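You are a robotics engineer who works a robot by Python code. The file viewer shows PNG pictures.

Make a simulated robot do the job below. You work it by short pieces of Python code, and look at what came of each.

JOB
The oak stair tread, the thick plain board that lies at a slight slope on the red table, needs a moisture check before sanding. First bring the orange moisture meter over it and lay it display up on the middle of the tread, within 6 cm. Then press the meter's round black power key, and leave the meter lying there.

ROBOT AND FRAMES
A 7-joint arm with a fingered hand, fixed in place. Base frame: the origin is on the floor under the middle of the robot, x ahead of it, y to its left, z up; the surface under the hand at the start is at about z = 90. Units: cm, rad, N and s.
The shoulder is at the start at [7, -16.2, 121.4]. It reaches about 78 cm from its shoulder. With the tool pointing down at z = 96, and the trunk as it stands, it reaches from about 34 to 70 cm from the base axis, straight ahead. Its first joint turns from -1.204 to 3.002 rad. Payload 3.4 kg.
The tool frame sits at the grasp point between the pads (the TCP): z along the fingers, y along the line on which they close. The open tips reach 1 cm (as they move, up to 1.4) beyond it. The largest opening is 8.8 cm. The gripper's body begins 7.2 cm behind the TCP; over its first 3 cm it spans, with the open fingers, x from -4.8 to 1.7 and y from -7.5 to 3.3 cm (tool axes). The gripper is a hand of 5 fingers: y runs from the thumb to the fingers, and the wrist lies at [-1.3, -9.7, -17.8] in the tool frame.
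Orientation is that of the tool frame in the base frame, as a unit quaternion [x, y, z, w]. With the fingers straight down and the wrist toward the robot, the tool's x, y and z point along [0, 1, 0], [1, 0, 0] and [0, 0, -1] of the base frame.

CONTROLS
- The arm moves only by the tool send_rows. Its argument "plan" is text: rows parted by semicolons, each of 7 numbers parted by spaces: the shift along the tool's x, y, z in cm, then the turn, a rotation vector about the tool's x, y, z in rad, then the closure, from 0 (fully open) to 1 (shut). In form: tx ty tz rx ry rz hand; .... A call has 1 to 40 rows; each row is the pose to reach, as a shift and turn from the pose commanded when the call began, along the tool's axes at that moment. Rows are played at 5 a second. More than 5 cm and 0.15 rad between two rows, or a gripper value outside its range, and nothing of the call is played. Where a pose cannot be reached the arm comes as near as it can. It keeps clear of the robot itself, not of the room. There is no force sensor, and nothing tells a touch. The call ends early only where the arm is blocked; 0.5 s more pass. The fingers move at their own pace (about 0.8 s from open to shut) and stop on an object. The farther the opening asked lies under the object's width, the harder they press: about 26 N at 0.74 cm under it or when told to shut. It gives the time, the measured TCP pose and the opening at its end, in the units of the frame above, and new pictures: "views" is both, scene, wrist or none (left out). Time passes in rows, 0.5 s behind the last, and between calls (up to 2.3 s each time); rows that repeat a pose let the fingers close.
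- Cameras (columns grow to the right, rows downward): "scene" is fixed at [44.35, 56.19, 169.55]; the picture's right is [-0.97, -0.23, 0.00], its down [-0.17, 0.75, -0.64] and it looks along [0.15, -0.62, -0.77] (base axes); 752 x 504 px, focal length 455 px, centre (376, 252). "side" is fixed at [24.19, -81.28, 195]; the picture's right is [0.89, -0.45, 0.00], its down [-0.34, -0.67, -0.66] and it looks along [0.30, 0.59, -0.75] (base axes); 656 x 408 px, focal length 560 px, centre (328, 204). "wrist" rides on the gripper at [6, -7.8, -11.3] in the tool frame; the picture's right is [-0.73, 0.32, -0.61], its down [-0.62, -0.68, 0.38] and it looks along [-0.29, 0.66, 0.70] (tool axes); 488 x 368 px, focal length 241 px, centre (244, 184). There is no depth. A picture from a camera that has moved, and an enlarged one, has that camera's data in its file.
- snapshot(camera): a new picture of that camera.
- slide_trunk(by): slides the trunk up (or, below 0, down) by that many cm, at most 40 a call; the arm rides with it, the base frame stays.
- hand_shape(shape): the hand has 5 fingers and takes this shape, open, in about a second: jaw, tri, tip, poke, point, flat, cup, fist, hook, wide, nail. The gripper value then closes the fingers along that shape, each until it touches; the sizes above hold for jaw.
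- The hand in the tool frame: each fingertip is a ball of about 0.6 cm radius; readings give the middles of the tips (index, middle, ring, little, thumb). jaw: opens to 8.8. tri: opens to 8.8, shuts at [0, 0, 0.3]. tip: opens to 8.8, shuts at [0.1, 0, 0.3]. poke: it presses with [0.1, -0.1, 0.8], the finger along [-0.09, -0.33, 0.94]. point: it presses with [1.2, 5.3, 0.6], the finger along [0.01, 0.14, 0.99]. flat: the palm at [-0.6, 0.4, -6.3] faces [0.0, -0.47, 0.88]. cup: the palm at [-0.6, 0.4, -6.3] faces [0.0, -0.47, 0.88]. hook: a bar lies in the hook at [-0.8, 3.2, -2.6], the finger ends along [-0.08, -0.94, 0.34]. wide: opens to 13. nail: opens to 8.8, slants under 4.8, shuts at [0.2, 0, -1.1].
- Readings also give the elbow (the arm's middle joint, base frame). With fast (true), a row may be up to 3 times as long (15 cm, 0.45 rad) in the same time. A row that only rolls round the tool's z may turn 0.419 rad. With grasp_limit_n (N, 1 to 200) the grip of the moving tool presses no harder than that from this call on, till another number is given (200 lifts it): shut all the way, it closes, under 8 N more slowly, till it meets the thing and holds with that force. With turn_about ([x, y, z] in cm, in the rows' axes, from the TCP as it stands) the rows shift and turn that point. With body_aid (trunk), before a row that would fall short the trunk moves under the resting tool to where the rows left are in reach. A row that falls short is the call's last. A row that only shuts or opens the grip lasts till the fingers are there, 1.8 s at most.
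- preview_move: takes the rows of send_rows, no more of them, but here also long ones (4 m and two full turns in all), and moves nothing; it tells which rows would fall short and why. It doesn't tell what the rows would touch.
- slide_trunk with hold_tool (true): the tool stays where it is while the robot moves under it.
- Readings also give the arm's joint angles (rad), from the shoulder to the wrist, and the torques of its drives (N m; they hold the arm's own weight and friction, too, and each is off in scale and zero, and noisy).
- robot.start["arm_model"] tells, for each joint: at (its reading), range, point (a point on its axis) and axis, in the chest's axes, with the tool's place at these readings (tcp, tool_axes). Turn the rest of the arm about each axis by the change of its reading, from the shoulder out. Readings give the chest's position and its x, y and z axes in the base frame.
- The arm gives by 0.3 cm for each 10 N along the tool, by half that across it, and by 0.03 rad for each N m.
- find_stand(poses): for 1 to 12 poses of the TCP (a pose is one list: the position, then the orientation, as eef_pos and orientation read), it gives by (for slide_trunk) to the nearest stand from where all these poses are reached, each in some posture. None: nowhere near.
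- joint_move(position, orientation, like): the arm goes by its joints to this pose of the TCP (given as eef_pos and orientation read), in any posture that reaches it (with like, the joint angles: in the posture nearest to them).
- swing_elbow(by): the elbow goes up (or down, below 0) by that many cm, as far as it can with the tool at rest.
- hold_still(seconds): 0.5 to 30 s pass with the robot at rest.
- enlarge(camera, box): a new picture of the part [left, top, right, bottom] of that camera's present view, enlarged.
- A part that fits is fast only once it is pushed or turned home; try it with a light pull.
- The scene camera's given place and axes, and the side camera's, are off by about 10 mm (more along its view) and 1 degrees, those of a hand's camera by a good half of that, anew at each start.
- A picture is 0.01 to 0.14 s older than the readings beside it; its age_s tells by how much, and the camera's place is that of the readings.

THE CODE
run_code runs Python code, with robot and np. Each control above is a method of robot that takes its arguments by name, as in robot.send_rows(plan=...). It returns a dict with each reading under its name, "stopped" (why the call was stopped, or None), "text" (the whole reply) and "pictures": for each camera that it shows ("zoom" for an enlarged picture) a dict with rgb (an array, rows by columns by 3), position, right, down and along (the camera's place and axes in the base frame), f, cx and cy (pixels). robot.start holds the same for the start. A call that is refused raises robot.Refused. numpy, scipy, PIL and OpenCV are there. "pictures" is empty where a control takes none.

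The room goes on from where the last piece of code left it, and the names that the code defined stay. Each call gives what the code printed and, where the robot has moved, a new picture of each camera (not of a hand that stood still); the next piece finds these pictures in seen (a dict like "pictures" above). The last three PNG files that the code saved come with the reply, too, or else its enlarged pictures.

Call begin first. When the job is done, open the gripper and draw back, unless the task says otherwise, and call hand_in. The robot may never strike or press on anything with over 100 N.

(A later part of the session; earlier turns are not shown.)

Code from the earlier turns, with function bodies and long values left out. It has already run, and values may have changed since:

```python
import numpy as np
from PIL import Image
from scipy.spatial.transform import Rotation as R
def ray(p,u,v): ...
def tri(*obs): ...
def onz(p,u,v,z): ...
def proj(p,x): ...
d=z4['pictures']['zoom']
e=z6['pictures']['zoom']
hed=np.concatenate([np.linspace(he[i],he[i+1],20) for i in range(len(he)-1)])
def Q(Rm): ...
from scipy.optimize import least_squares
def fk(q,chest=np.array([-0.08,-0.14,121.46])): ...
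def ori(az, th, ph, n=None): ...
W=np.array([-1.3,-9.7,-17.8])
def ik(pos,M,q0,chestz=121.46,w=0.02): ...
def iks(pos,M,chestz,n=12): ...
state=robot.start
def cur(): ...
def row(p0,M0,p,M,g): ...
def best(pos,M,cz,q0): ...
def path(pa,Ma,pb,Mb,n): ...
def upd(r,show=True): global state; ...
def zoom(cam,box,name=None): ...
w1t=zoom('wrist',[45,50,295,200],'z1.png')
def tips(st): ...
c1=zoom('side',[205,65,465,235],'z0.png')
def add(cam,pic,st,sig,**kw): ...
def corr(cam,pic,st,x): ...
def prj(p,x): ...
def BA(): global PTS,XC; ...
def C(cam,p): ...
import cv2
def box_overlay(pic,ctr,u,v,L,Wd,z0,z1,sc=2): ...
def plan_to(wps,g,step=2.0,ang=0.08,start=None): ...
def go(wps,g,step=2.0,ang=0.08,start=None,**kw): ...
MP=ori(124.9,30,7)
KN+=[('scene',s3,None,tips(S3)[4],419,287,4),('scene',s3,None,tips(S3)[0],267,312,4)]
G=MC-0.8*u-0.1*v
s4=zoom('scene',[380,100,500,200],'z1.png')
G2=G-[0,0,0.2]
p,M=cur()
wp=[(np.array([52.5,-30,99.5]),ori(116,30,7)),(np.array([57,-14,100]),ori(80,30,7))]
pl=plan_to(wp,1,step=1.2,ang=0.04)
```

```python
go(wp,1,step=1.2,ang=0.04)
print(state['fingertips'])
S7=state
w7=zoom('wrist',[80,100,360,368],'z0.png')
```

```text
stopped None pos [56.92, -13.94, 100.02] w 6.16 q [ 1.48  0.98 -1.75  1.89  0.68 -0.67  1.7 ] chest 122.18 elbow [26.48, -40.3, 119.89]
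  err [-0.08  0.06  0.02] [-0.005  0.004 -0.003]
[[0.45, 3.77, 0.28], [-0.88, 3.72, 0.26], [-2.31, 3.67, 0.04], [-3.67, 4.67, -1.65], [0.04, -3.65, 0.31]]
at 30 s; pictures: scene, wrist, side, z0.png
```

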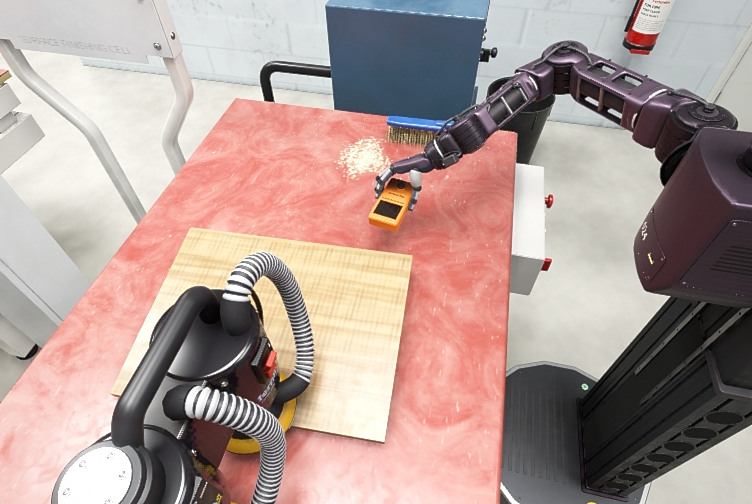

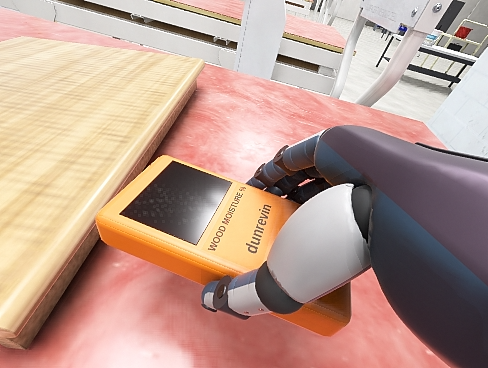

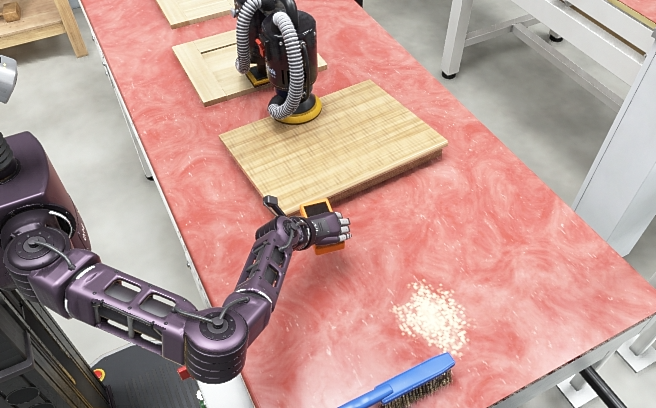

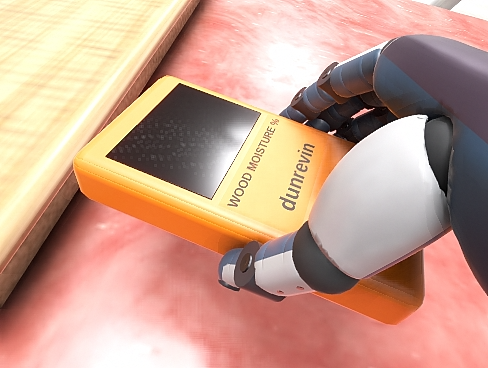

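```python
dcx,ecx=C('scene',d),C('side',e)
HOSE=[]
for p in [(321,188),(325,155),(345,125),(375,113),(405,130),(418,150),(430,175),(440,205),(447,235),(452,262),(454,290),(453,318),(449,340)]:
    rs=[tri((dcx,*p),(ecx,*q)) for q in hed]
    es=np.array([r[1][0] for r in rs])
    idx=[i for i in range(len(es)) if es[i]<=es[max(0,i-8):i+9].min() and es[i]<1.5]
    print(p,[(rs[i][0].tolist(),es[i],proj(C('wrist',w1t),rs[i][0]).tolist()) for i in idx])
c7=zoom('side',[245,180,365,260],'z0.png')
s7=zoom('scene',[360,110,510,235],'z1.png')
pc,Mc=cur();cam=pc+Mc@np.array([6,-7.8,-11.3]);print(cam,proj(C('side',c7),cam),proj(C('scene',s7),cam))
print(proj(C('scene',s4),np.array([51.79,-36.75,91.94])+MP@np.array([6,-7.8,-11.3])))
```

```text
(321, 188) [([68.06, 30.06, 123.22], np.float64(0.01), [164.3, -140.8]), ([68.1, 30.03, 123.18], np.float64(0.01), [164.8, -140.2]), ([69.02, 29.0, 121.37], np.float64(0.0), [177.8, -115.6])]
(325, 155) [([68.21, 28.21, 124.01], np.float64(0.2), [171.2, -148.3]), ([68.21, 28.21, 124.01], np.float64(0.2), [171.2, -148.3])]
(345, 125) [([67.44, 26.43, 125.13], np.float64(0.13), [168.8, -163.3]), ([67.44, 26.43, 125.13], np.float64(0.13), [168.8, -163.3])]
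(375, 113) [([65.73, 25.79, 126.24], np.float64(0.16), [152.4, -183.4]), ([67.35, 23.26, 122.62], np.float64(0.02), [180.6, -127.8]), ([67.38, 23.17, 122.47], np.float64(0.02), [181.3, -125.8])]
(405, 130) [([64.79, 25.91, 125.75], np.float64(1.21), [142.3, -179.8]), ([67.25, 20.39, 117.16], np.float64(0.02), [192.5, -57.7]), ([67.28, 20.3, 117.01], np.float64(0.02), [193.2, -55.7]), ([67.28, 20.3, 117.01], np.float64(0.02), [193.2, -55.7])]
(418, 150) [([66.98, 19.75, 113.89], np.float64(0.0), [193.5, -20.7])]
(430, 175) [([66.5, 19.74, 110.64], np.float64(0.01), [190.5, 12.3])]
(440, 205) [([65.94, 20.32, 107.32], np.float64(0.0), [185.1, 42.2])]
(447, 235) [([65.38, 21.36, 104.45], np.float64(0.01), [178.5, 64.8])]
(452, 262) [([64.8, 22.6, 102.25], np.float64(0.0), [171.3, 79.9]), ([62.95, 23.69, 103.84], np.float64(1.32), [151.6, 63.0])]
(454, 290) [([64.39, 24.16, 100.33], np.float64(0.03), [164.7, 91.0]), ([64.33, 24.15, 100.29], np.float64(0.03), [164.3, 91.3]), ([62.98, 25.26, 102.32], np.float64(0.77), [148.8, 71.6])]
(453, 318) [([64.07, 25.95, 98.74], np.float64(0.02), [158.5, 98.3]), ([64.01, 25.99, 98.8], np.float64(0.02), [157.9, 97.7]), ([63.14, 26.91, 100.77], np.float64(0.33), [147.1, 79.8])]
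(449, 340) [([63.98, 27.59, 97.87], np.float64(0.01), [154.2, 100.2]), ([63.41, 28.28, 99.52], np.float64(0.11), [146.9, 85.9])]
[ 47.73203701 -12.68802841 111.79046742] [188.2 115.2] [403.1 236.2]
[515.9  95. ]
at 30 s; pictures: z0.png, z1.png
```

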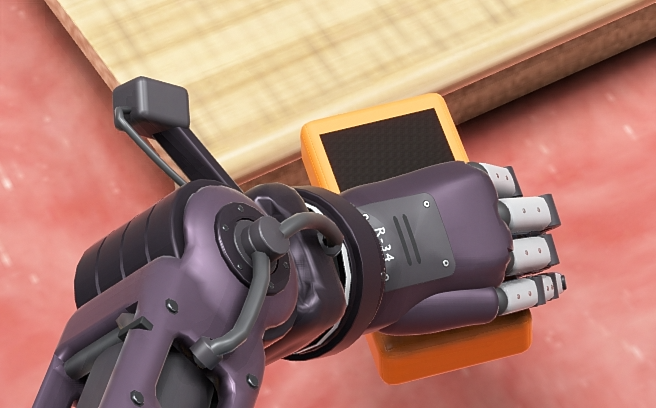

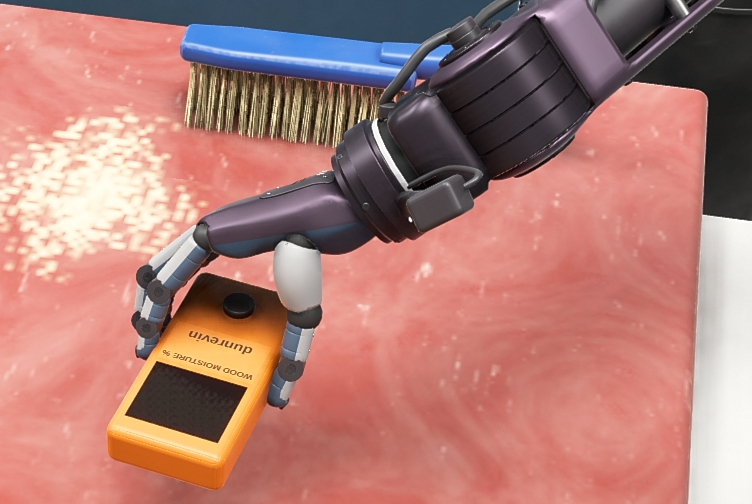

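```python
HOSE=np.array([[67.35,23.26,122.6],[67.25,20.4,117.1],[67,19.75,113.9],[66.5,19.74,110.6],[65.94,20.32,107.3],[65.38,21.36,104.45],[64.8,22.6,102.25],[64.39,24.16,100.33],[64.07,25.95,98.74],[63.98,27.6,97.9]])
HD=np.concatenate([np.linspace(HOSE[i],HOSE[i+1],8) for i in range(len(HOSE)-1)])
hc,er=tri((C('side',c7),150,105),(C('scene',s7),440,205));CAMH=Mc.T@(hc-pc);print('housing',hc,er,CAMH.round(2))
# meter model: x along (to display end), y across(+v), z up ; origin top centre
MOD={'d1':[1.25,2.6,0],'d2':[1.25,-2.6,0],'d3':[5.55,-2.6,0],'d4':[5.55,2.6,0],'key':[-4.15,0,0.38]}
print(np.linalg.norm(PTS['d1']-PTS['d2']),np.linalg.norm(PTS['d1']-PTS['d4']))
def meter_pose(obs,c0,az0):
    def fr(x):
        Rm=R.from_rotvec(x[3:]).as_matrix();uu=np.array([np.cos(az0),np.sin(az0),0]);B=np.stack([uu,np.cross([0,0,-1],uu),[0,0,1]],1)
        return x[:3],Rm@B
    def f(x):
        c_,B=fr(x)
        return np.concatenate([prj(pic,c_+B@MOD[k])-uv for pic,dd in obs for k,uv in dd.items()])
    s=least_squares(f,np.r_[c0,0,0,0]);print('res',s.fun.round(1))
    return fr(s.x)
mc,MB=meter_pose([(C('wrist',w7),dict(d4=(179,83),d3=(105,156),d1=(262,114),d2=(211,199))),(C('scene',s7),dict(d1=(155,361),d2=(245,387),d3=(218,443),d4=(125,415),key=(238,302)))],pc+[0,1,1],np.radians(80))
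print(mc.round(2),MB.round(3),'rel',(mc-pc).round(2))
mct=Mc.T@(mc-pc);MBt=Mc.T@MB
TC=(PTS['TB1']+PTS['TB2']+PTS['TN1']+PTS['TN2'])/4
A=np.array([PTS[k] for k in ('TB1','TB2','TN1','TN2')])-TC
NN=np.linalg.svd(A)[2][2];NN*=np.sign(NN[2]);print('tread',TC,NN)
def tz(x,y): return TC[2]-(NN[0]*(x-TC[0])+NN[1]*(y-TC[1]))/NN[2]
for az in (76,80,84):
  for xy in ((71.5,13.8),(72,13.2),(72.3,12.8)):
    M=ori(az,30,7,NN);top=np.array([*xy,tz(*xy)])+NN*2.55
    p=top-M@mct
    print(az,xy,'off',np.linalg.norm(np.array(xy)-TC[:2]).round(2),'tcp',p.round(2),'wrist d',np.linalg.norm((p+M@W)[:2]-[6.9,-16.1]).round(2),(p+M@W)[2].round(1),'cam-hose',[np.linalg.norm(HD-(p+M@CAMH+[0,0,h]),axis=1).min().round(1) for h in (0,4)])
```

```text
housing [ 46.19 -13.06 113.62] [0.05, 0.05] [  6.43  -9.02 -13.34]
5.200357307335284 4.301894382487781
res [-0.   0.4 -1.   0.3 -0.1 -0.6  1.   0.6  0.1 -0.3  2.1 -0.6 -1.2 -0.4
 -2.2  0.4 -0.1  0.5]
[ 56.97 -13.3  101.34] [[ 0.177  0.984  0.019]
 [ 0.984 -0.177  0.015]
 [-0.018 -0.016  1.   ]] rel [0.05 0.64 1.32]
tread [74.12157697 16.32472719 93.8202584 ] [-0.00417433  0.1047819   0.99448646]
76 (71.5, 13.8) off 3.64 tcp [71.41 13.31 95.36] wrist d 56.26 109.4 cam-hose [np.float64(6.7), np.float64(7.0)]
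76 (72, 13.2) off 3.78 tcp [71.91 12.71 95.42] wrist d 56.46 109.5 cam-hose [np.float64(6.7), np.float64(6.9)]
76 (72.3, 12.8) off 3.97 tcp [72.21 12.31 95.47] wrist d 56.58 109.5 cam-hose [np.float64(6.8), np.float64(7.0)]
80 (71.5, 13.8) off 3.64 tcp [71.45 13.3  95.36] wrist d 56.39 109.5 cam-hose [np.float64(7.2), np.float64(7.5)]
80 (72, 13.2) off 3.78 tcp [71.95 12.7  95.42] wrist d 56.61 109.6 cam-hose [np.float64(7.2), np.float64(7.4)]
80 (72.3, 12.8) off 3.97 tcp [72.25 12.3  95.47] wrist d 56.73 109.6 cam-hose [np.float64(7.3), np.float64(7.5)]
84 (71.5, 13.8) off 3.64 tcp [71.5  13.3  95.36] wrist d 56.61 109.6 cam-hose [np.float64(7.7), np.float64(7.9)]
84 (72, 13.2) off 3.78 tcp [72.   12.7  95.42] wrist d 56.84 109.7 cam-hose [np.float64(7.8), np.float64(8.0)]
84 (72.3, 12.8) off 3.97 tcp [72.3  12.3  95.47] wrist d 56.97 109.7 cam-hose [np.float64(7.9), np.float64(8.0)]
at 30 s; pictures: none, as the robot has not moved
```

```python
upd(robot.slide_trunk(by=-8.5,hold_tool=True))
MPL=ori(77,30,7,NN);xy=(71.6,13.6)
top=np.array([*xy,tz(*xy)])+NN*2.55
PL=top-MPL@mct;print(PL)
wp=[(np.array([62,-3,100.5]),ori(78,30,7)),(np.array([67,7,100]),MPL)]
pl=plan_to(wp+[(PL+[0,0,3.5],MPL)],1,step=1.3,ang=0.04)
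pv=robot.preview_move(plan=pl)['text'];print(pv)
if 'every row' in pv:
    go(wp,1,step=1.3,ang=0.04)
    print(state['fingertips'])
    S8=state;w8=seen['wrist']
```

```text
stopped None pos [56.77, -13.89, 100.12] w 6.16 q [ 1.68  1.   -1.73  1.94  0.95 -0.78  1.55] chest 114.15 elbow [26.05, -40.57, 115.68]
[71.52031363 13.1038779  95.37898585]
every row is in reach
fingertips at the last pose, as now bent (base frame): [[75.4, 12.8, 99.2], [75.2, 11.5, 98.7], [75.0, 10.2, 98.4], [75.4, 8.1, 99.4], [68.2, 13.9, 97.9]]
stopped None pos [66.97, 6.89, 99.82] w 6.16 q [ 1.66  0.2  -1.72  1.25  0.92 -0.94  1.67] chest 113.73 elbow [37.82, -19.58, 116.14]
  err [-0.03 -0.11 -0.18] [ 0.006  0.    -0.006]
[[0.42, 3.66, 0.3], [-0.88, 3.72, 0.26], [-2.31, 3.67, 0.04], [-3.67, 4.67, -1.65], [0.0, -3.53, 0.34]]
at 37 s; pictures: scene, wrist, side
```

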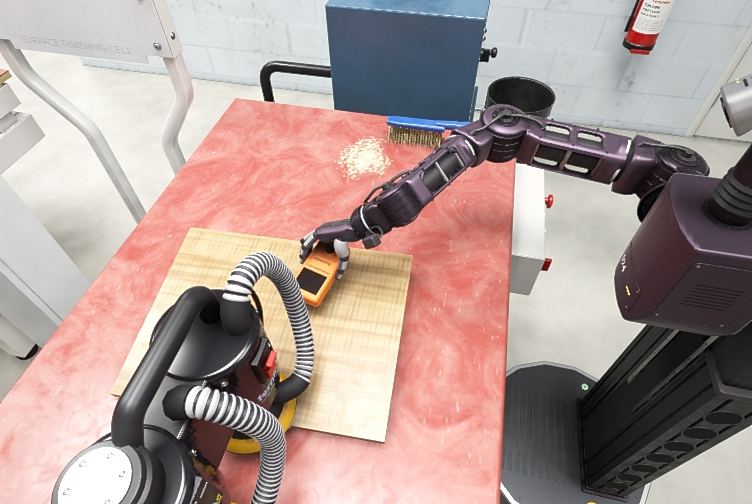

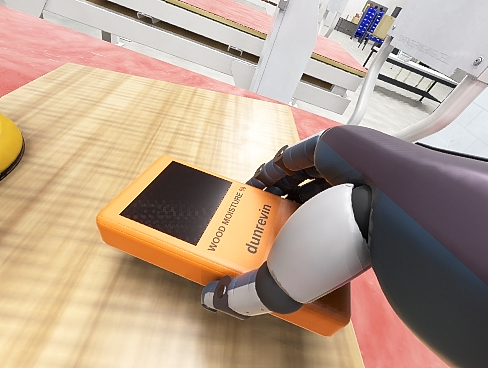

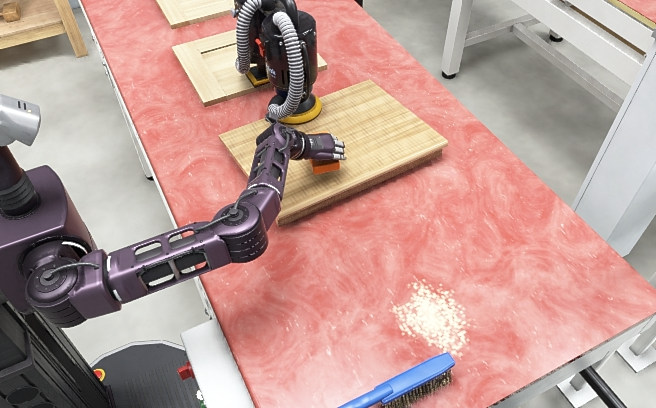

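```python
w8=seen['wrist'];S8=state
upd(robot.slide_trunk(by=-1.5))
go([(PL+[0,0,2.3],MPL)],1,step=0.8,ang=0.04)
print(state['fingertips'],state['joint torques'])
S9=state
w9=zoom('wrist',[80,100,360,368],'z0.png')
s9=zoom('scene',[230,220,380,350],'z1.png')
c9=zoom('side',[260,90,380,180],'z2.png')
```

```text
stopped None pos [67.1, 6.85, 98.41] w 6.16 q [ 1.66  0.2  -1.72  1.25  0.91 -0.94  1.67] chest 112.51 elbow [37.67, -19.66, 114.73]
stopped None pos [71.63, 13.2, 97.43] w 6.53 q [ 1.58 -0.18 -1.65  0.57  1.06 -0.81  1.32] chest 112.51 elbow [36.87, -8.01, 112.47]
  err [ 0.11  0.1  -0.25] [-0.005 -0.004 -0.003]
[[0.5, 3.75, 0.32], [-0.88, 3.67, 0.21], [-2.43, 3.67, 0.01], [-3.67, 4.67, -1.65], [0.0, -3.53, 0.34]] [17.77, -0.47, 3.03, 0.32, -0.32, 0.81, 0.11]
at 40 s; pictures: scene, wrist, side, z0.png, z1.png, z2.png
```

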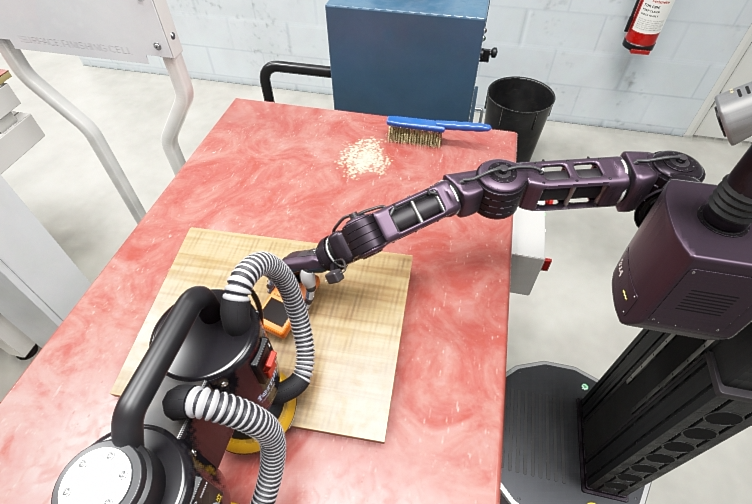

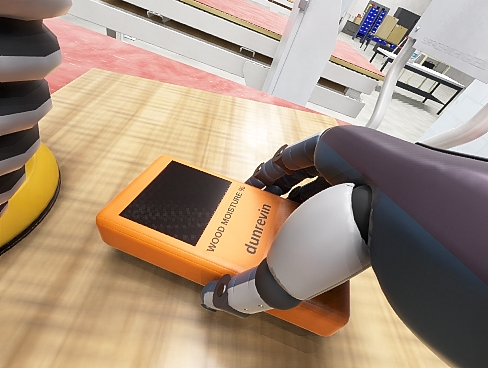

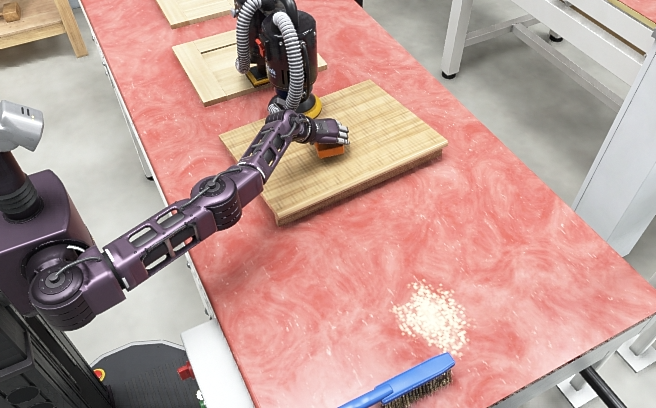

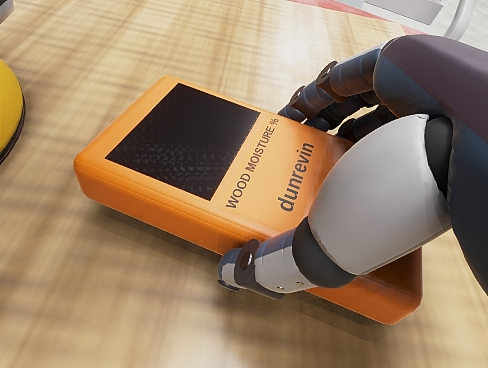

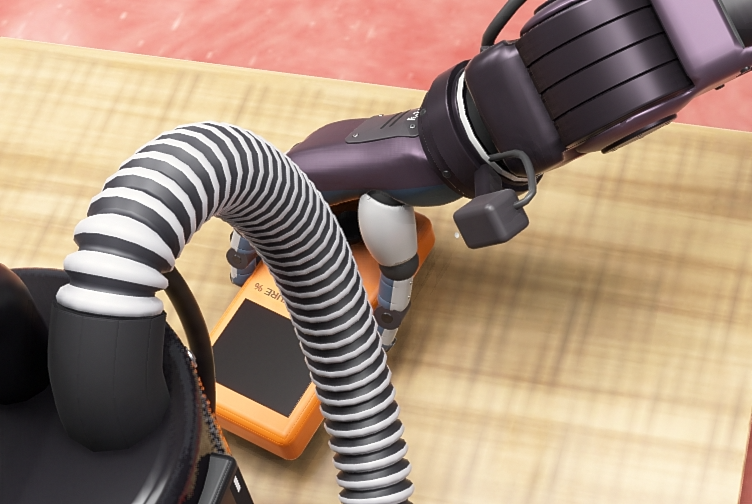

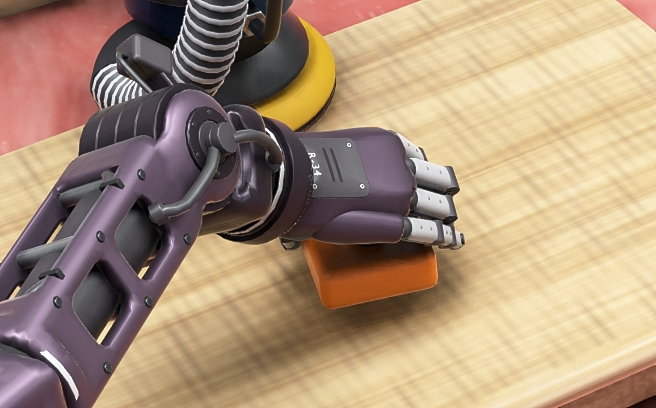

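```python
w9f=seen['wrist']
def rect(pic,x0,x1,y0,y1,dz=0,res=0.1,zf=None):
    X,Y=np.meshgrid(np.arange(x0,x1,res),np.arange(y0,y1,res));Z=(tz(X,Y) if zf is None else zf(X,Y))+dz
    r=np.stack([X,Y,Z],-1)-pic['position'];w_=r@pic['along']
    U=(pic['cx']+pic['f']*(r@pic['right'])/w_-0.5).astype(np.float32);V=(pic['cy']+pic['f']*(r@pic['down'])/w_-0.5).astype(np.float32)
    return cv2.remap(pic['rgb'],U,V,cv2.INTER_LINEAR)
def hp(im):
    g=im.astype(np.float32).mean(2);return cv2.GaussianBlur(g,(0,0),1.5)-cv2.GaussianBlur(g,(0,0),8)
def ncc(a_,b_):
    a_=a_-a_.mean();b_=b_-b_.mean();return float((a_*b_).sum()/np.sqrt((a_**2).sum()*(b_**2).sum()))
for nm,pa,pb,box in (('w8-w9',w8,w9f,(68,84,21.5,26)),('w7-w8',w7,w8,(66,80,17,23)),):
    pass
A_=C('wrist',w8);B_=C('wrist',w9f);S_=C('side',c1)
ims=[rect(p_,55,95,0,32) for p_ in (A_,B_,S_,C('scene',d))]
Image.fromarray(np.vstack([np.hstack(ims[:2]),np.hstack(ims[2:])])).save('z0.png')
```

```text
at 40 s; pictures: z0.png
```

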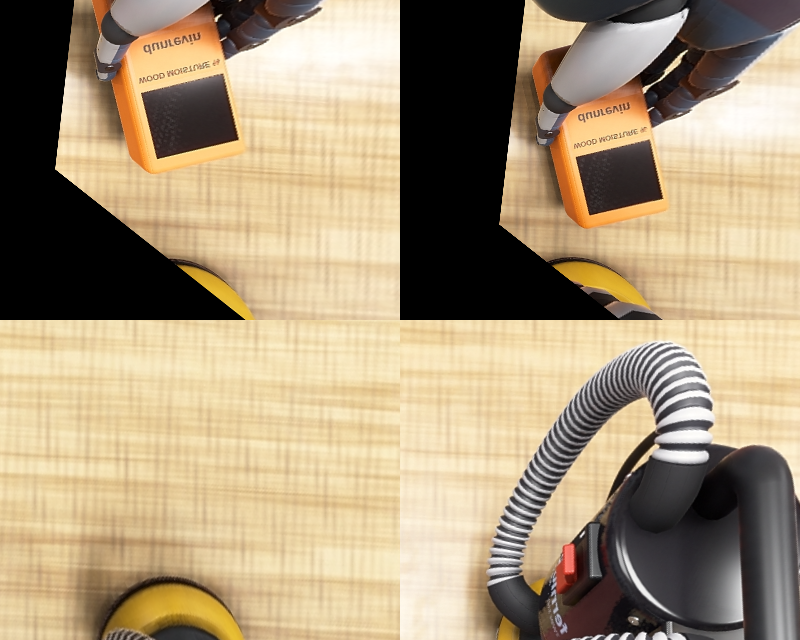

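```python
D_=C('scene',d);W7=C('wrist',w7)
for nm,pa,pb,box in (('w8-w9',A_,B_,(82.5,92,17,29)),('w9-side',B_,S_,(82.5,92,17,29)),('w9-side near',B_,S_,(66.5,69,14.5,23)),('w8-side',A_,S_,(68,80,18,22)),('scene-side',D_,S_,(55,62,2,24)),('scene-side2',D_,S_,(58,72,-0.5,4))):
    dzs=np.arange(-1.2,1.25,0.1)
    sc=[ncc(hp(rect(pa,*box,dz)),hp(rect(pb,*box,dz))) for dz in dzs]
    print(nm,dzs[int(np.argmax(sc))].round(2),round(max(sc),2))
```

```text
w8-w9 0.5 0.98
w9-side 0.5 0.62
w9-side near -0.1 0.46
w8-side 0.5 0.65
scene-side 0.2 0.87
scene-side2 0.3 0.98
at 40 s; pictures: none, as the robot has not moved
```

```python
def rel(dv,g,n=1,**kw):
    p,M=cur();t=M.T@np.array(dv,float)
    pl=';'.join(' '.join(f'{x:.4f}' for x in [*(t*(i+1)/n),0,0,0,g]) for i in range(n))
    r=upd(robot.send_rows(plan=pl,**kw),False)
    print(r['stopped'],r['eef_pos'],r['grip_width'],r['joint torques'],r['chest position'][2],r['fingertips'][0],r['fingertips'][4])
    return r
upd(robot.slide_trunk(by=-1.0))
print(state['joint torques'])
for i in range(3):
    r=rel([0,0,-0.25],1,views='wrist')
    Image.fromarray(r['pictures']['wrist']['rgb'][130:360,70:370]).resize((750,575)).save(f'z{i}.png')
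```

```text
stopped None pos [71.65, 13.24, 96.47] w 6.53 q [ 1.57 -0.18 -1.63  0.57  1.04 -0.81  1.32] chest 111.59 elbow [36.76, -8.26, 111.57]
[17.54, -0.33, 3.25, -0.04, -0.32, 0.79, 0.05]
None [71.78, 13.23, 96.3] 6.44 [18.7, 0.05, 2.98, 0.11, -0.36, 0.73, 0.11] 111.59 [0.5, 3.75, 0.32] [0.0, -3.53, 0.34]
None [71.62, 13.17, 96.05] 6.44 [17.94, 0.13, 3.0, 0.39, -0.46, 0.83, 0.11] 111.59 [0.5, 3.75, 0.32] [0.0, -3.53, 0.34]
None [71.61, 13.18, 95.84] 6.44 [17.37, 0.05, 2.92, 0.43, -0.36, 0.62, 0.08] 111.59 [0.5, 3.75, 0.32] [0.0, -3.53, 0.34]
at 43 s; pictures: scene, wrist, side, z0.png, z1.png, z2.png
```

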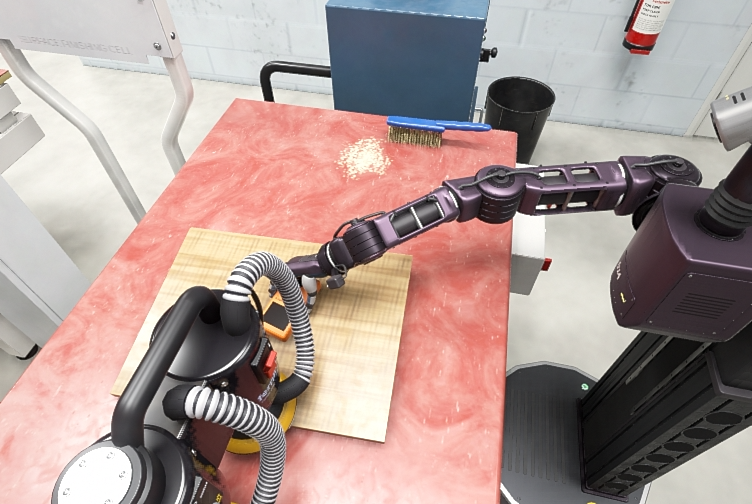

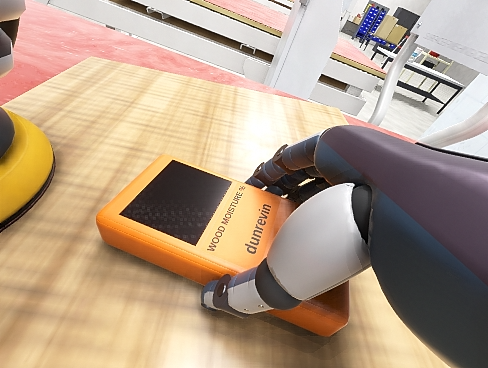

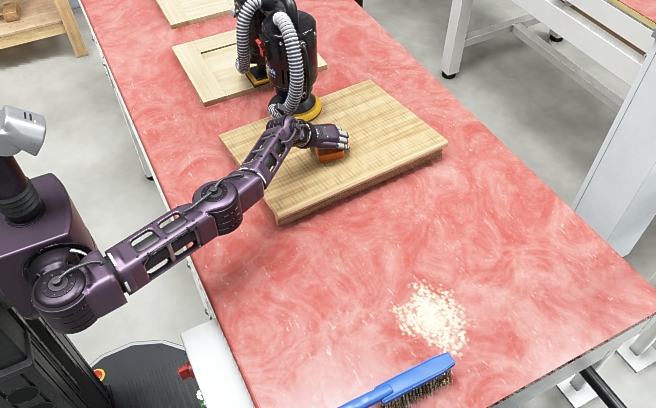

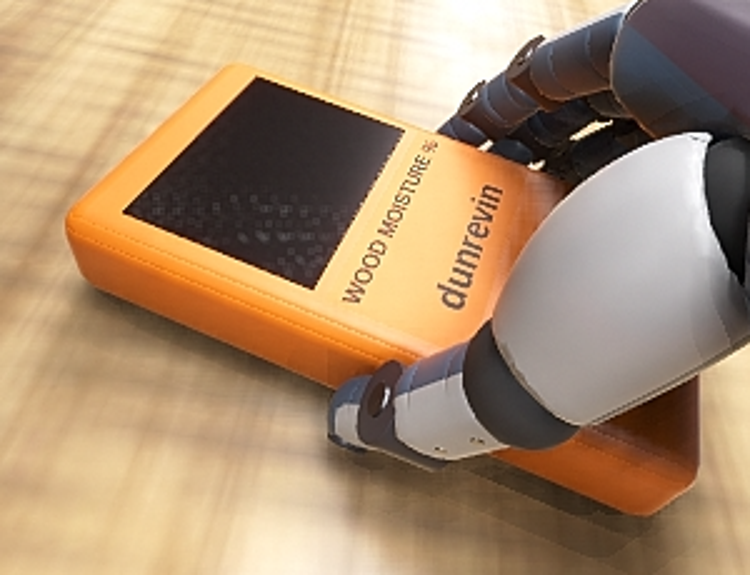

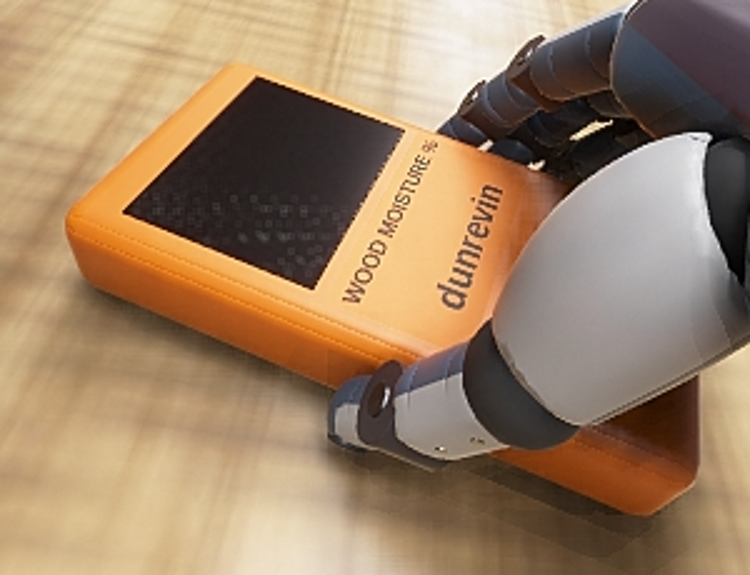

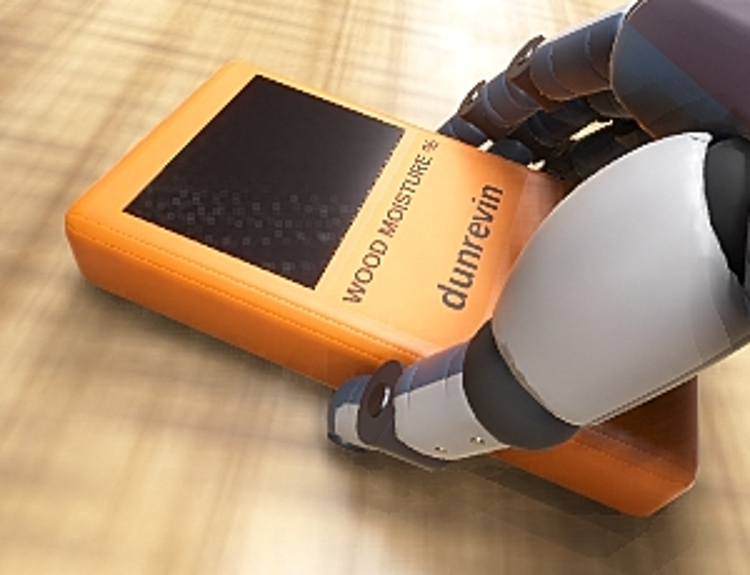

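```python
r=rel([0,0,-0.22],1,views='wrist')
Image.fromarray(r['pictures']['wrist']['rgb'][130:360,70:370]).resize((750,575)).save(f'z0.png')
c10=zoom('side',[300,115,370,175],'z1.png')
```

```text
None [71.62, 13.13, 95.98] 6.43 [14.8, 0.37, 2.17, 0.0, -0.24, 0.22, -0.05] 111.56 [0.47, 3.88, 0.29] [0.11, -3.63, 0.32]
at 43 s; pictures: scene, wrist, side, z0.png, z1.png
```

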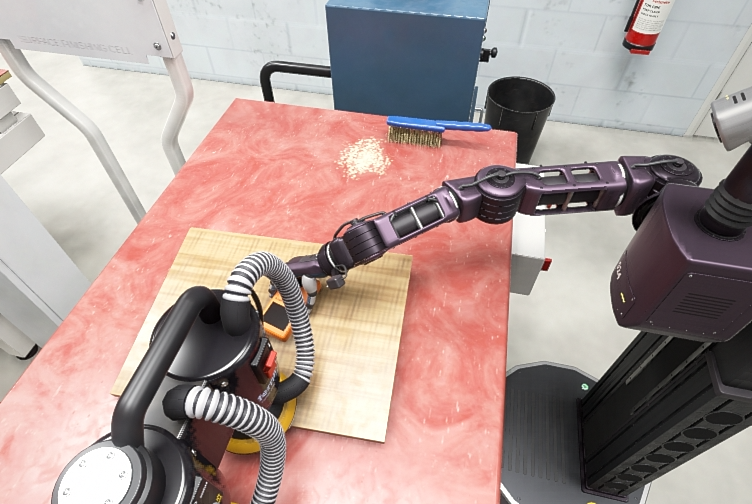

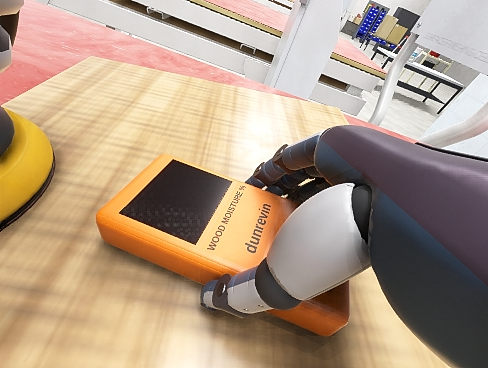

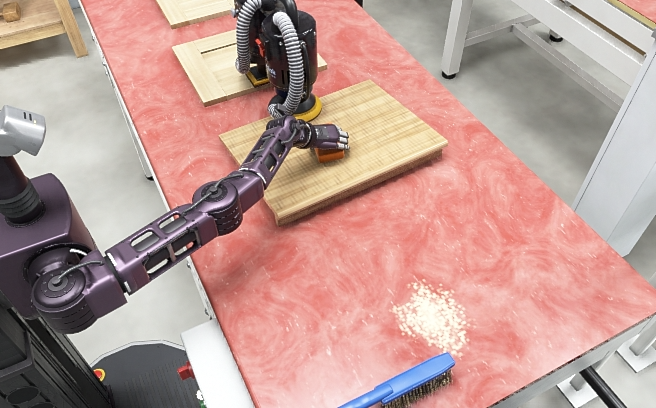

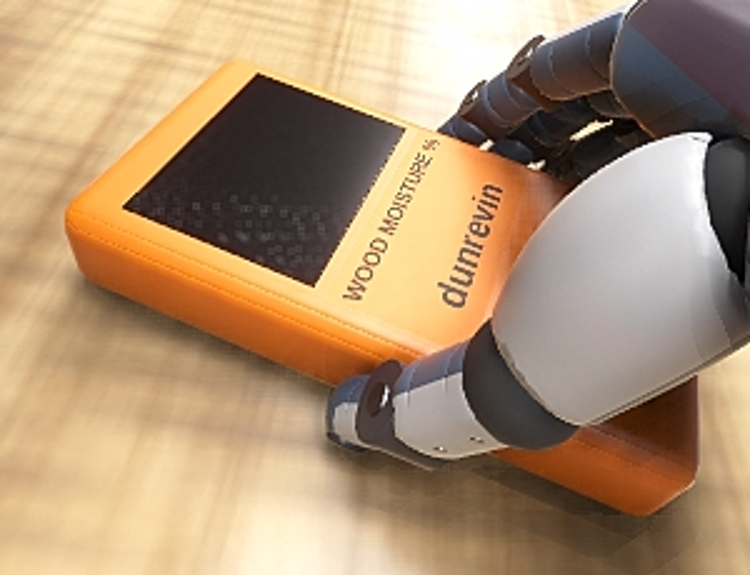

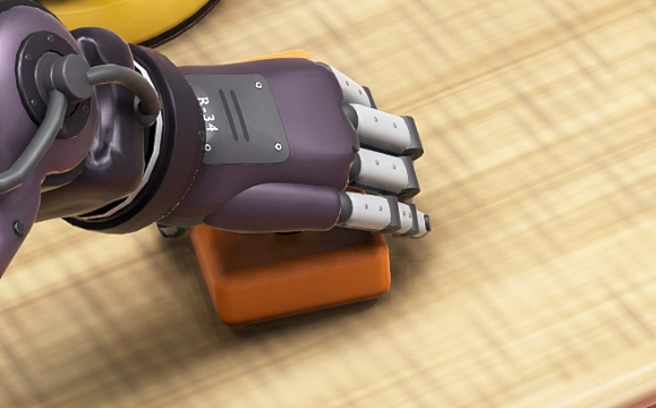

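```python
r=upd(robot.send_rows(plan='0 0 0 0 0 0 0.3;0 0 0 0 0 0 0.22;0 0 0 0 0 0 0.15;0 0 0 0 0 0 0.08;0 0 0 0 0 0 0.03',views='wrist'))
print(state['fingertips'],state['joint torques'])
Image.fromarray(r['pictures']['wrist']['rgb'][130:360,70:370]).resize((750,575)).save(f'z0.png')
wA=r['pictures']['wrist'];SA=state
if state['grip_width']>7.8:
    upd(robot.slide_trunk(by=6))
    SB=state
    wB=zoom('wrist',[100,140,360,368],'z1.png')
```

```text
stopped None pos [71.55, 13.15, 95.57] w 8.18 q [ 1.55 -0.17 -1.63  0.57  1.03 -0.8   1.32] chest 111.55 elbow [36.63, -8.1, 110.75]
[[0.56, 4.81, 0.33], [-0.92, 4.85, 0.37], [-2.29, 4.89, 0.0], [-3.73, 4.92, -1.49], [-0.01, -4.89, 0.17]] [17.11, -0.03, 2.44, 0.2, -0.28, 0.45, 0.02]
stopped None pos [71.58, 13.26, 101.42] w 8.18 q [ 1.55 -0.18 -1.6   0.57  1.01 -0.81  1.31] chest 117.3 elbow [36.93, -7.88, 116.56]
at 47 s; pictures: scene, wrist, side, z0.png, z1.png
```

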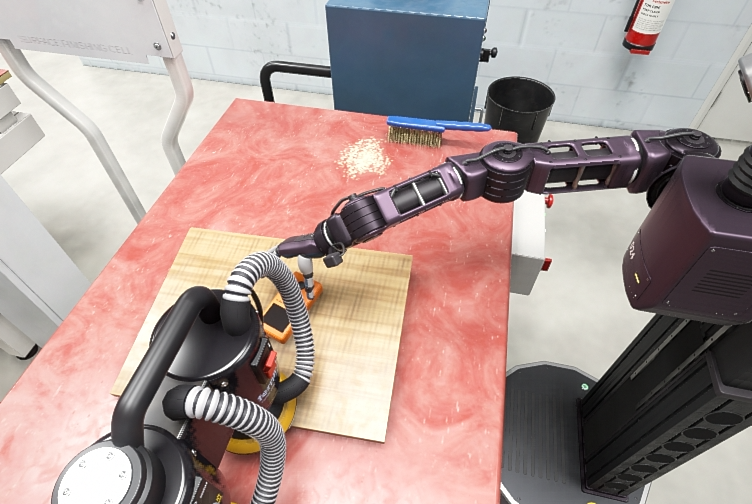

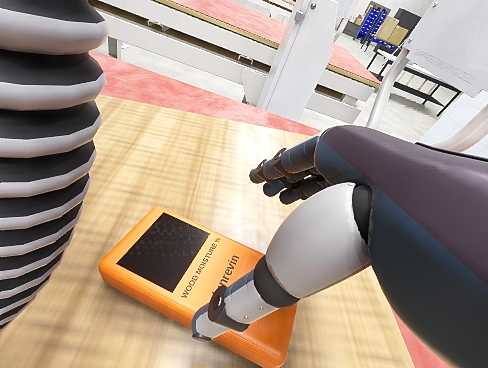

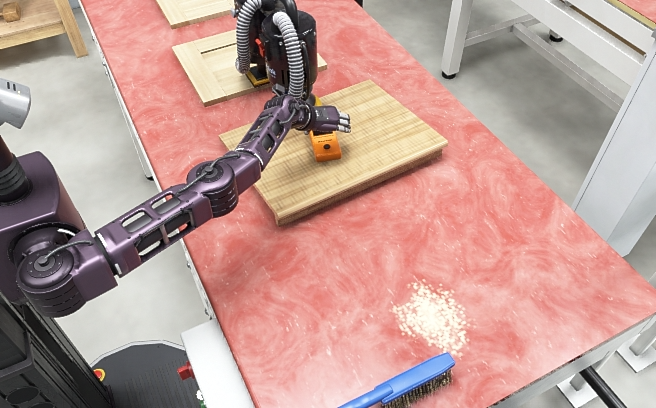

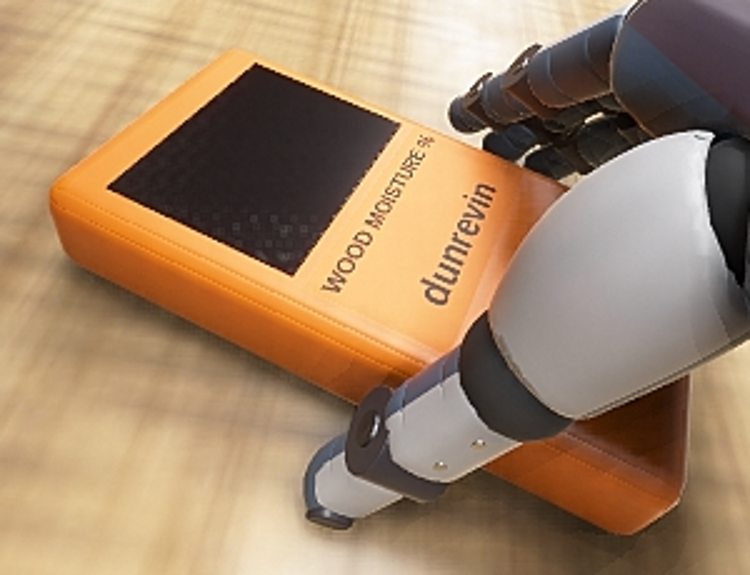

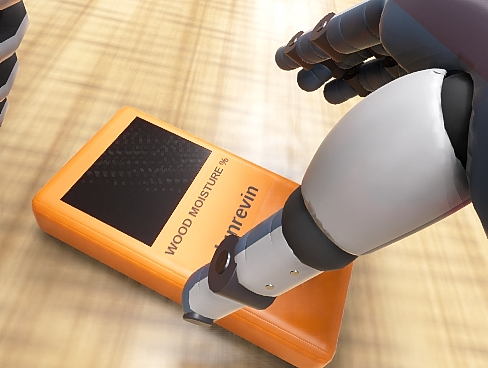

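```python
p,M=cur()
go([(np.array([68,6,103.5]),M),(np.array([64,-2,105]),M)],0,step=1.5)
r=upd(robot.hand_shape(shape='point'));print(r['fingertips'])
SC=state
cC=zoom('side',[285,105,375,175],'z0.png')
sC=zoom('scene',[245,255,345,350],'z1.png')
```

```text
stopped None pos [63.96, -1.95, 105.23] w 8.51 q [ 1.65  0.52 -1.62  1.58  0.89 -1.02  1.61] chest 117.67 elbow [35.15, -28.97, 119.25]
  err [-0.04  0.05  0.23] [0. 0. 0.]
stopped None pos [63.95, -1.97, 105.24] w 0.01 q [ 1.65  0.52 -1.62  1.58  0.89 -1.02  1.61] chest 117.67 elbow [35.15, -28.97, 119.25]
[[1.18, 5.54, -0.13], [-0.79, -0.61, -4.28], [-2.1, -0.84, -5.03], [-3.11, -0.8, -5.05], [1.63, 2.82, -2.2]]
at 52 s; pictures: scene, wrist, side, z0.png, z1.png
```

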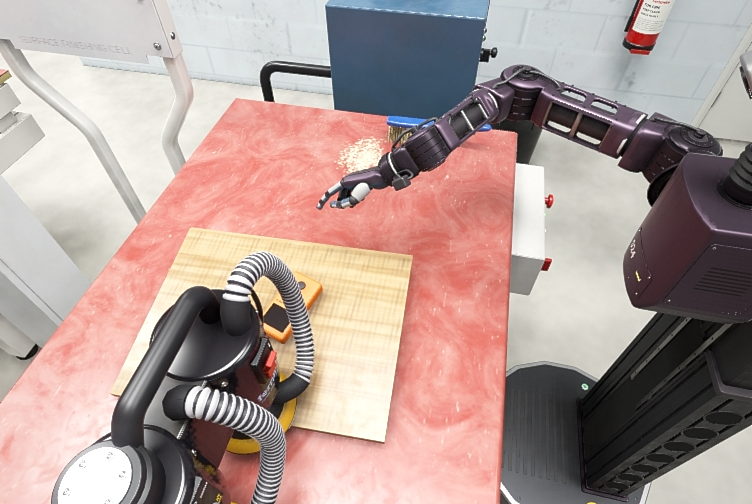

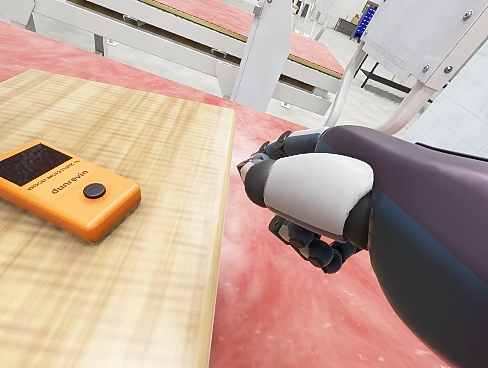

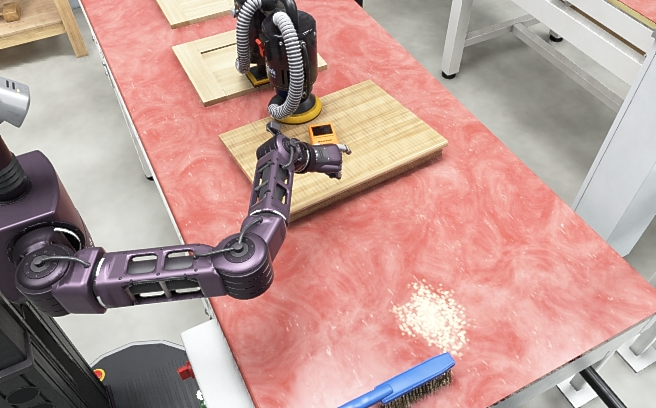

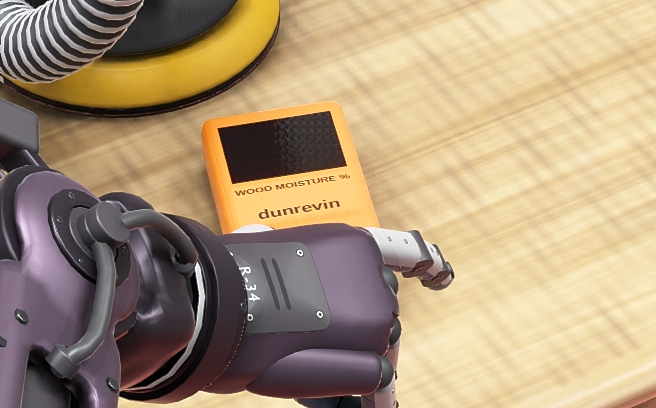

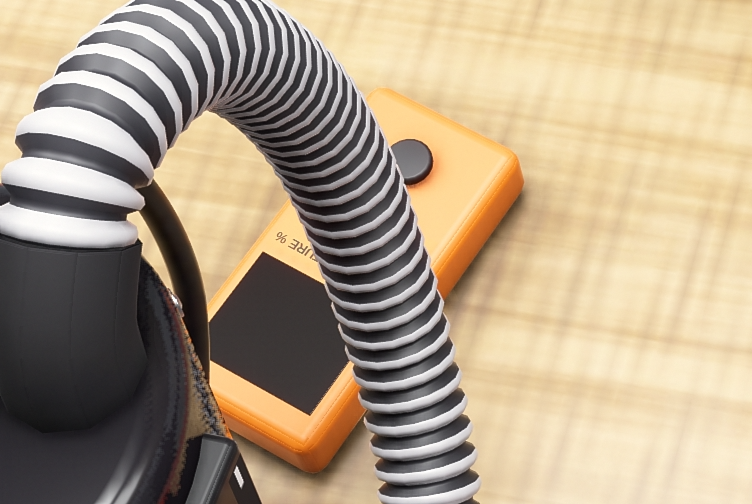

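```python
wC=zoom('wrist',[0,125,160,250],'z0.png')
r=upd(robot.hand_shape(shape='poke'));print(r['fingertips'])
SD=state
sD=zoom('scene',[300,140,420,230],'z1.png')
```

```text
stopped None pos [63.95, -1.97, 105.25] w 0.01 q [ 1.65  0.52 -1.62  1.58  0.89 -1.02  1.61] chest 117.67 elbow [35.15, -28.97, 119.25]
[[0.06, 0.58, 0.38], [-0.81, -0.34, -3.54], [-2.07, -0.65, -4.39], [-3.3, -0.68, -4.6], [0.93, 0.09, -3.23]]
at 53 s; pictures: scene, wrist, side, z0.png, z1.png
```

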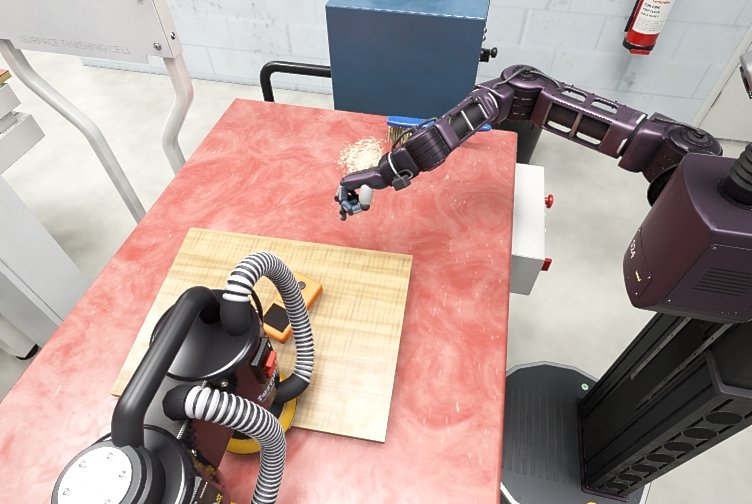

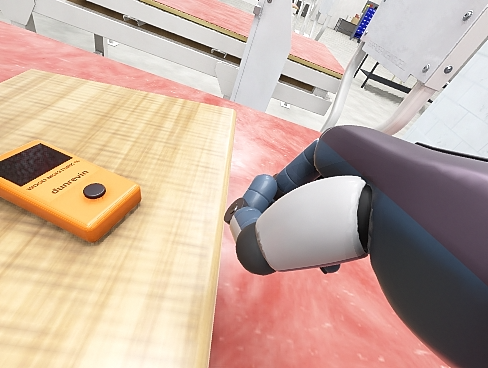

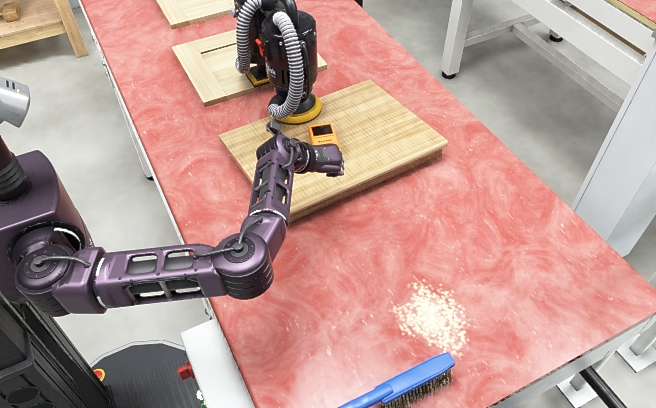

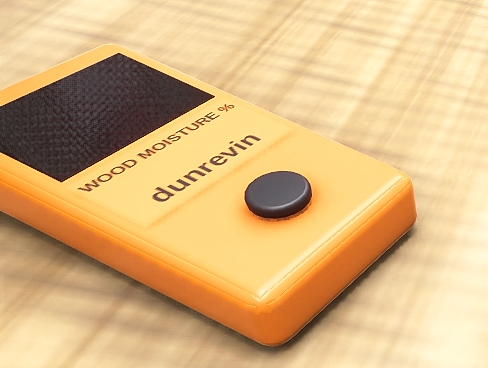

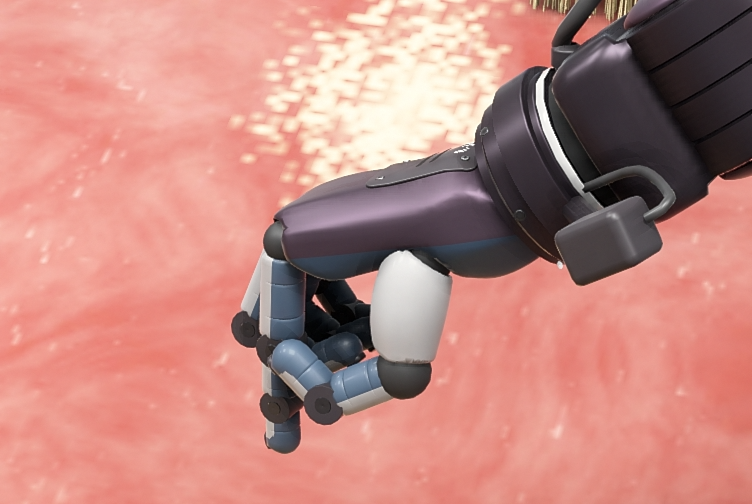

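```python
add('wrist',wC,SC,3,n4=(118,52),n1=(215,97),n2=(61,182),nkey=(278,190))
add('wrist',wB,SB,2.5,n4=(137,116),n1=(212,151),n2=(152,247),n3=(60,199))
add('side',cC,None,2,n3=(218,128),n4=(330,110),n1=(347,166),n2=(229,183))
add('scene',sC,None,2,n1=(263,251),n3=(311,415),nkey=(410,159))
add('wrist',wA,SA,1.5,**{k:(70+x/2.5,130+y/2.5) for k,(x,y) in dict(n4=(256,63),n1=(403,123),n2=(293,276),n3=(107,187)).items()})
KN+=[('scene',sD,None,tips(SD)[0],283,437,5)]
BA()
TC=(PTS['TB1']+PTS['TB2']+PTS['TN1']+PTS['TN2'])/4
ndc=(PTS['n1']+PTS['n2']+PTS['n3']+PTS['n4'])/4
nu=(PTS['n3']+PTS['n4']-PTS['n1']-PTS['n2']);nu/=np.linalg.norm(nu)
nmc=ndc-3.4*nu;print('centre',nmc.round(2),'tread',TC.round(2),'off',np.linalg.norm((nmc-TC)[:2]),'u',nu.round(3),'key by model',(ndc-7.55*nu+0.38*NN).round(2))
for g in (0,0,1,1,0):
    r=upd(robot.send_rows(plan=f'0 0 0 0 0 0 {g};0 0 0 0 0 0 {g}'),False);print(g,r['fingertips'])
```

```text
[[-0.332  0.586  0.281 -0.005 -0.001  0.009]
 [ 0.016  0.09  -0.482 -0.007 -0.002  0.005]
 [-0.108  0.084  0.477  0.009  0.002  0.004]]
SB1 [50.93 -2.36 90.55] [0.17 0.46 0.42]
SB2 [99.36  0.38 90.32] [0.46 0.4  0.44]
TB1 [48.93 33.34 92.03] [0.2  0.2  0.23]
TB2 [97.49 35.98 92.06] [0.27 0.23 0.28]
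TN1 [50.84 -3.13 95.79] [0.22 0.38 0.33]
TN2 [99.77 -0.4  95.77] [0.39 0.3  0.37]
d1 [ 52.85 -33.6   92.76] [0.09 0.1  0.13]
d2 [ 48.56 -36.57  92.74] [0.1  0.1  0.13]
d3 [ 46.12 -33.03  92.8 ] [0.1  0.1  0.12]
d4 [ 50.37 -30.05  92.81] [0.09 0.1  0.12]
key [ 53.8  -39.49  93.15] [0.1  0.11 0.16]
n1 [74.3  14.71 97.08] [0.15 0.11 0.18]
n2 [69.28 16.17 97.  ] [0.15 0.11 0.19]
n3 [70.61 20.23 96.45] [0.16 0.12 0.19]
n4 [75.49 18.76 96.69] [0.2  0.14 0.22]
nkey [70.17 10.38 98.05] [0.15 0.12 0.19]
rms 0.5014285409032581
  big key wrist [0.9 2.7]
  big key wrist [-0.6 -2. ]
  big TB2 wrist [-1.6  0.2]
centre [71.42 14.24 97.18] tread [74.25 16.45 93.91] off 3.5952400427489737 u [ 0.296  0.949 -0.11 ] key by model [70.18 10.34 98.02]
0 [[0.23, 0.1, 0.35], [-0.78, -0.34, -3.93], [-2.14, -0.56, -4.53], [-3.15, -0.69, -5.19], [0.51, -0.38, -3.42]]
0 [[0.23, 0.1, 0.35], [-0.78, -0.34, -3.93], [-2.14, -0.56, -4.53], [-3.15, -0.69, -5.19], [0.51, -0.38, -3.42]]
1 [[0.23, 0.1, 0.35], [-0.78, -0.34, -3.93], [-2.14, -0.56, -4.53], [-3.15, -0.69, -5.19], [0.51, -0.38, -3.42]]
1 [[0.23, 0.1, 0.35], [-0.78, -0.34, -3.93], [-2.14, -0.56, -4.53], [-3.15, -0.69, -5.19], [0.51, -0.38, -3.42]]
0 [[0.23, 0.1, 0.35], [-0.78, -0.34, -3.93], [-2.14, -0.56, -4.53], [-3.15, -0.69, -5.19], [0.51, -0.38, -3.42]]
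at 62 s; pictures: scene, wrist, side
```

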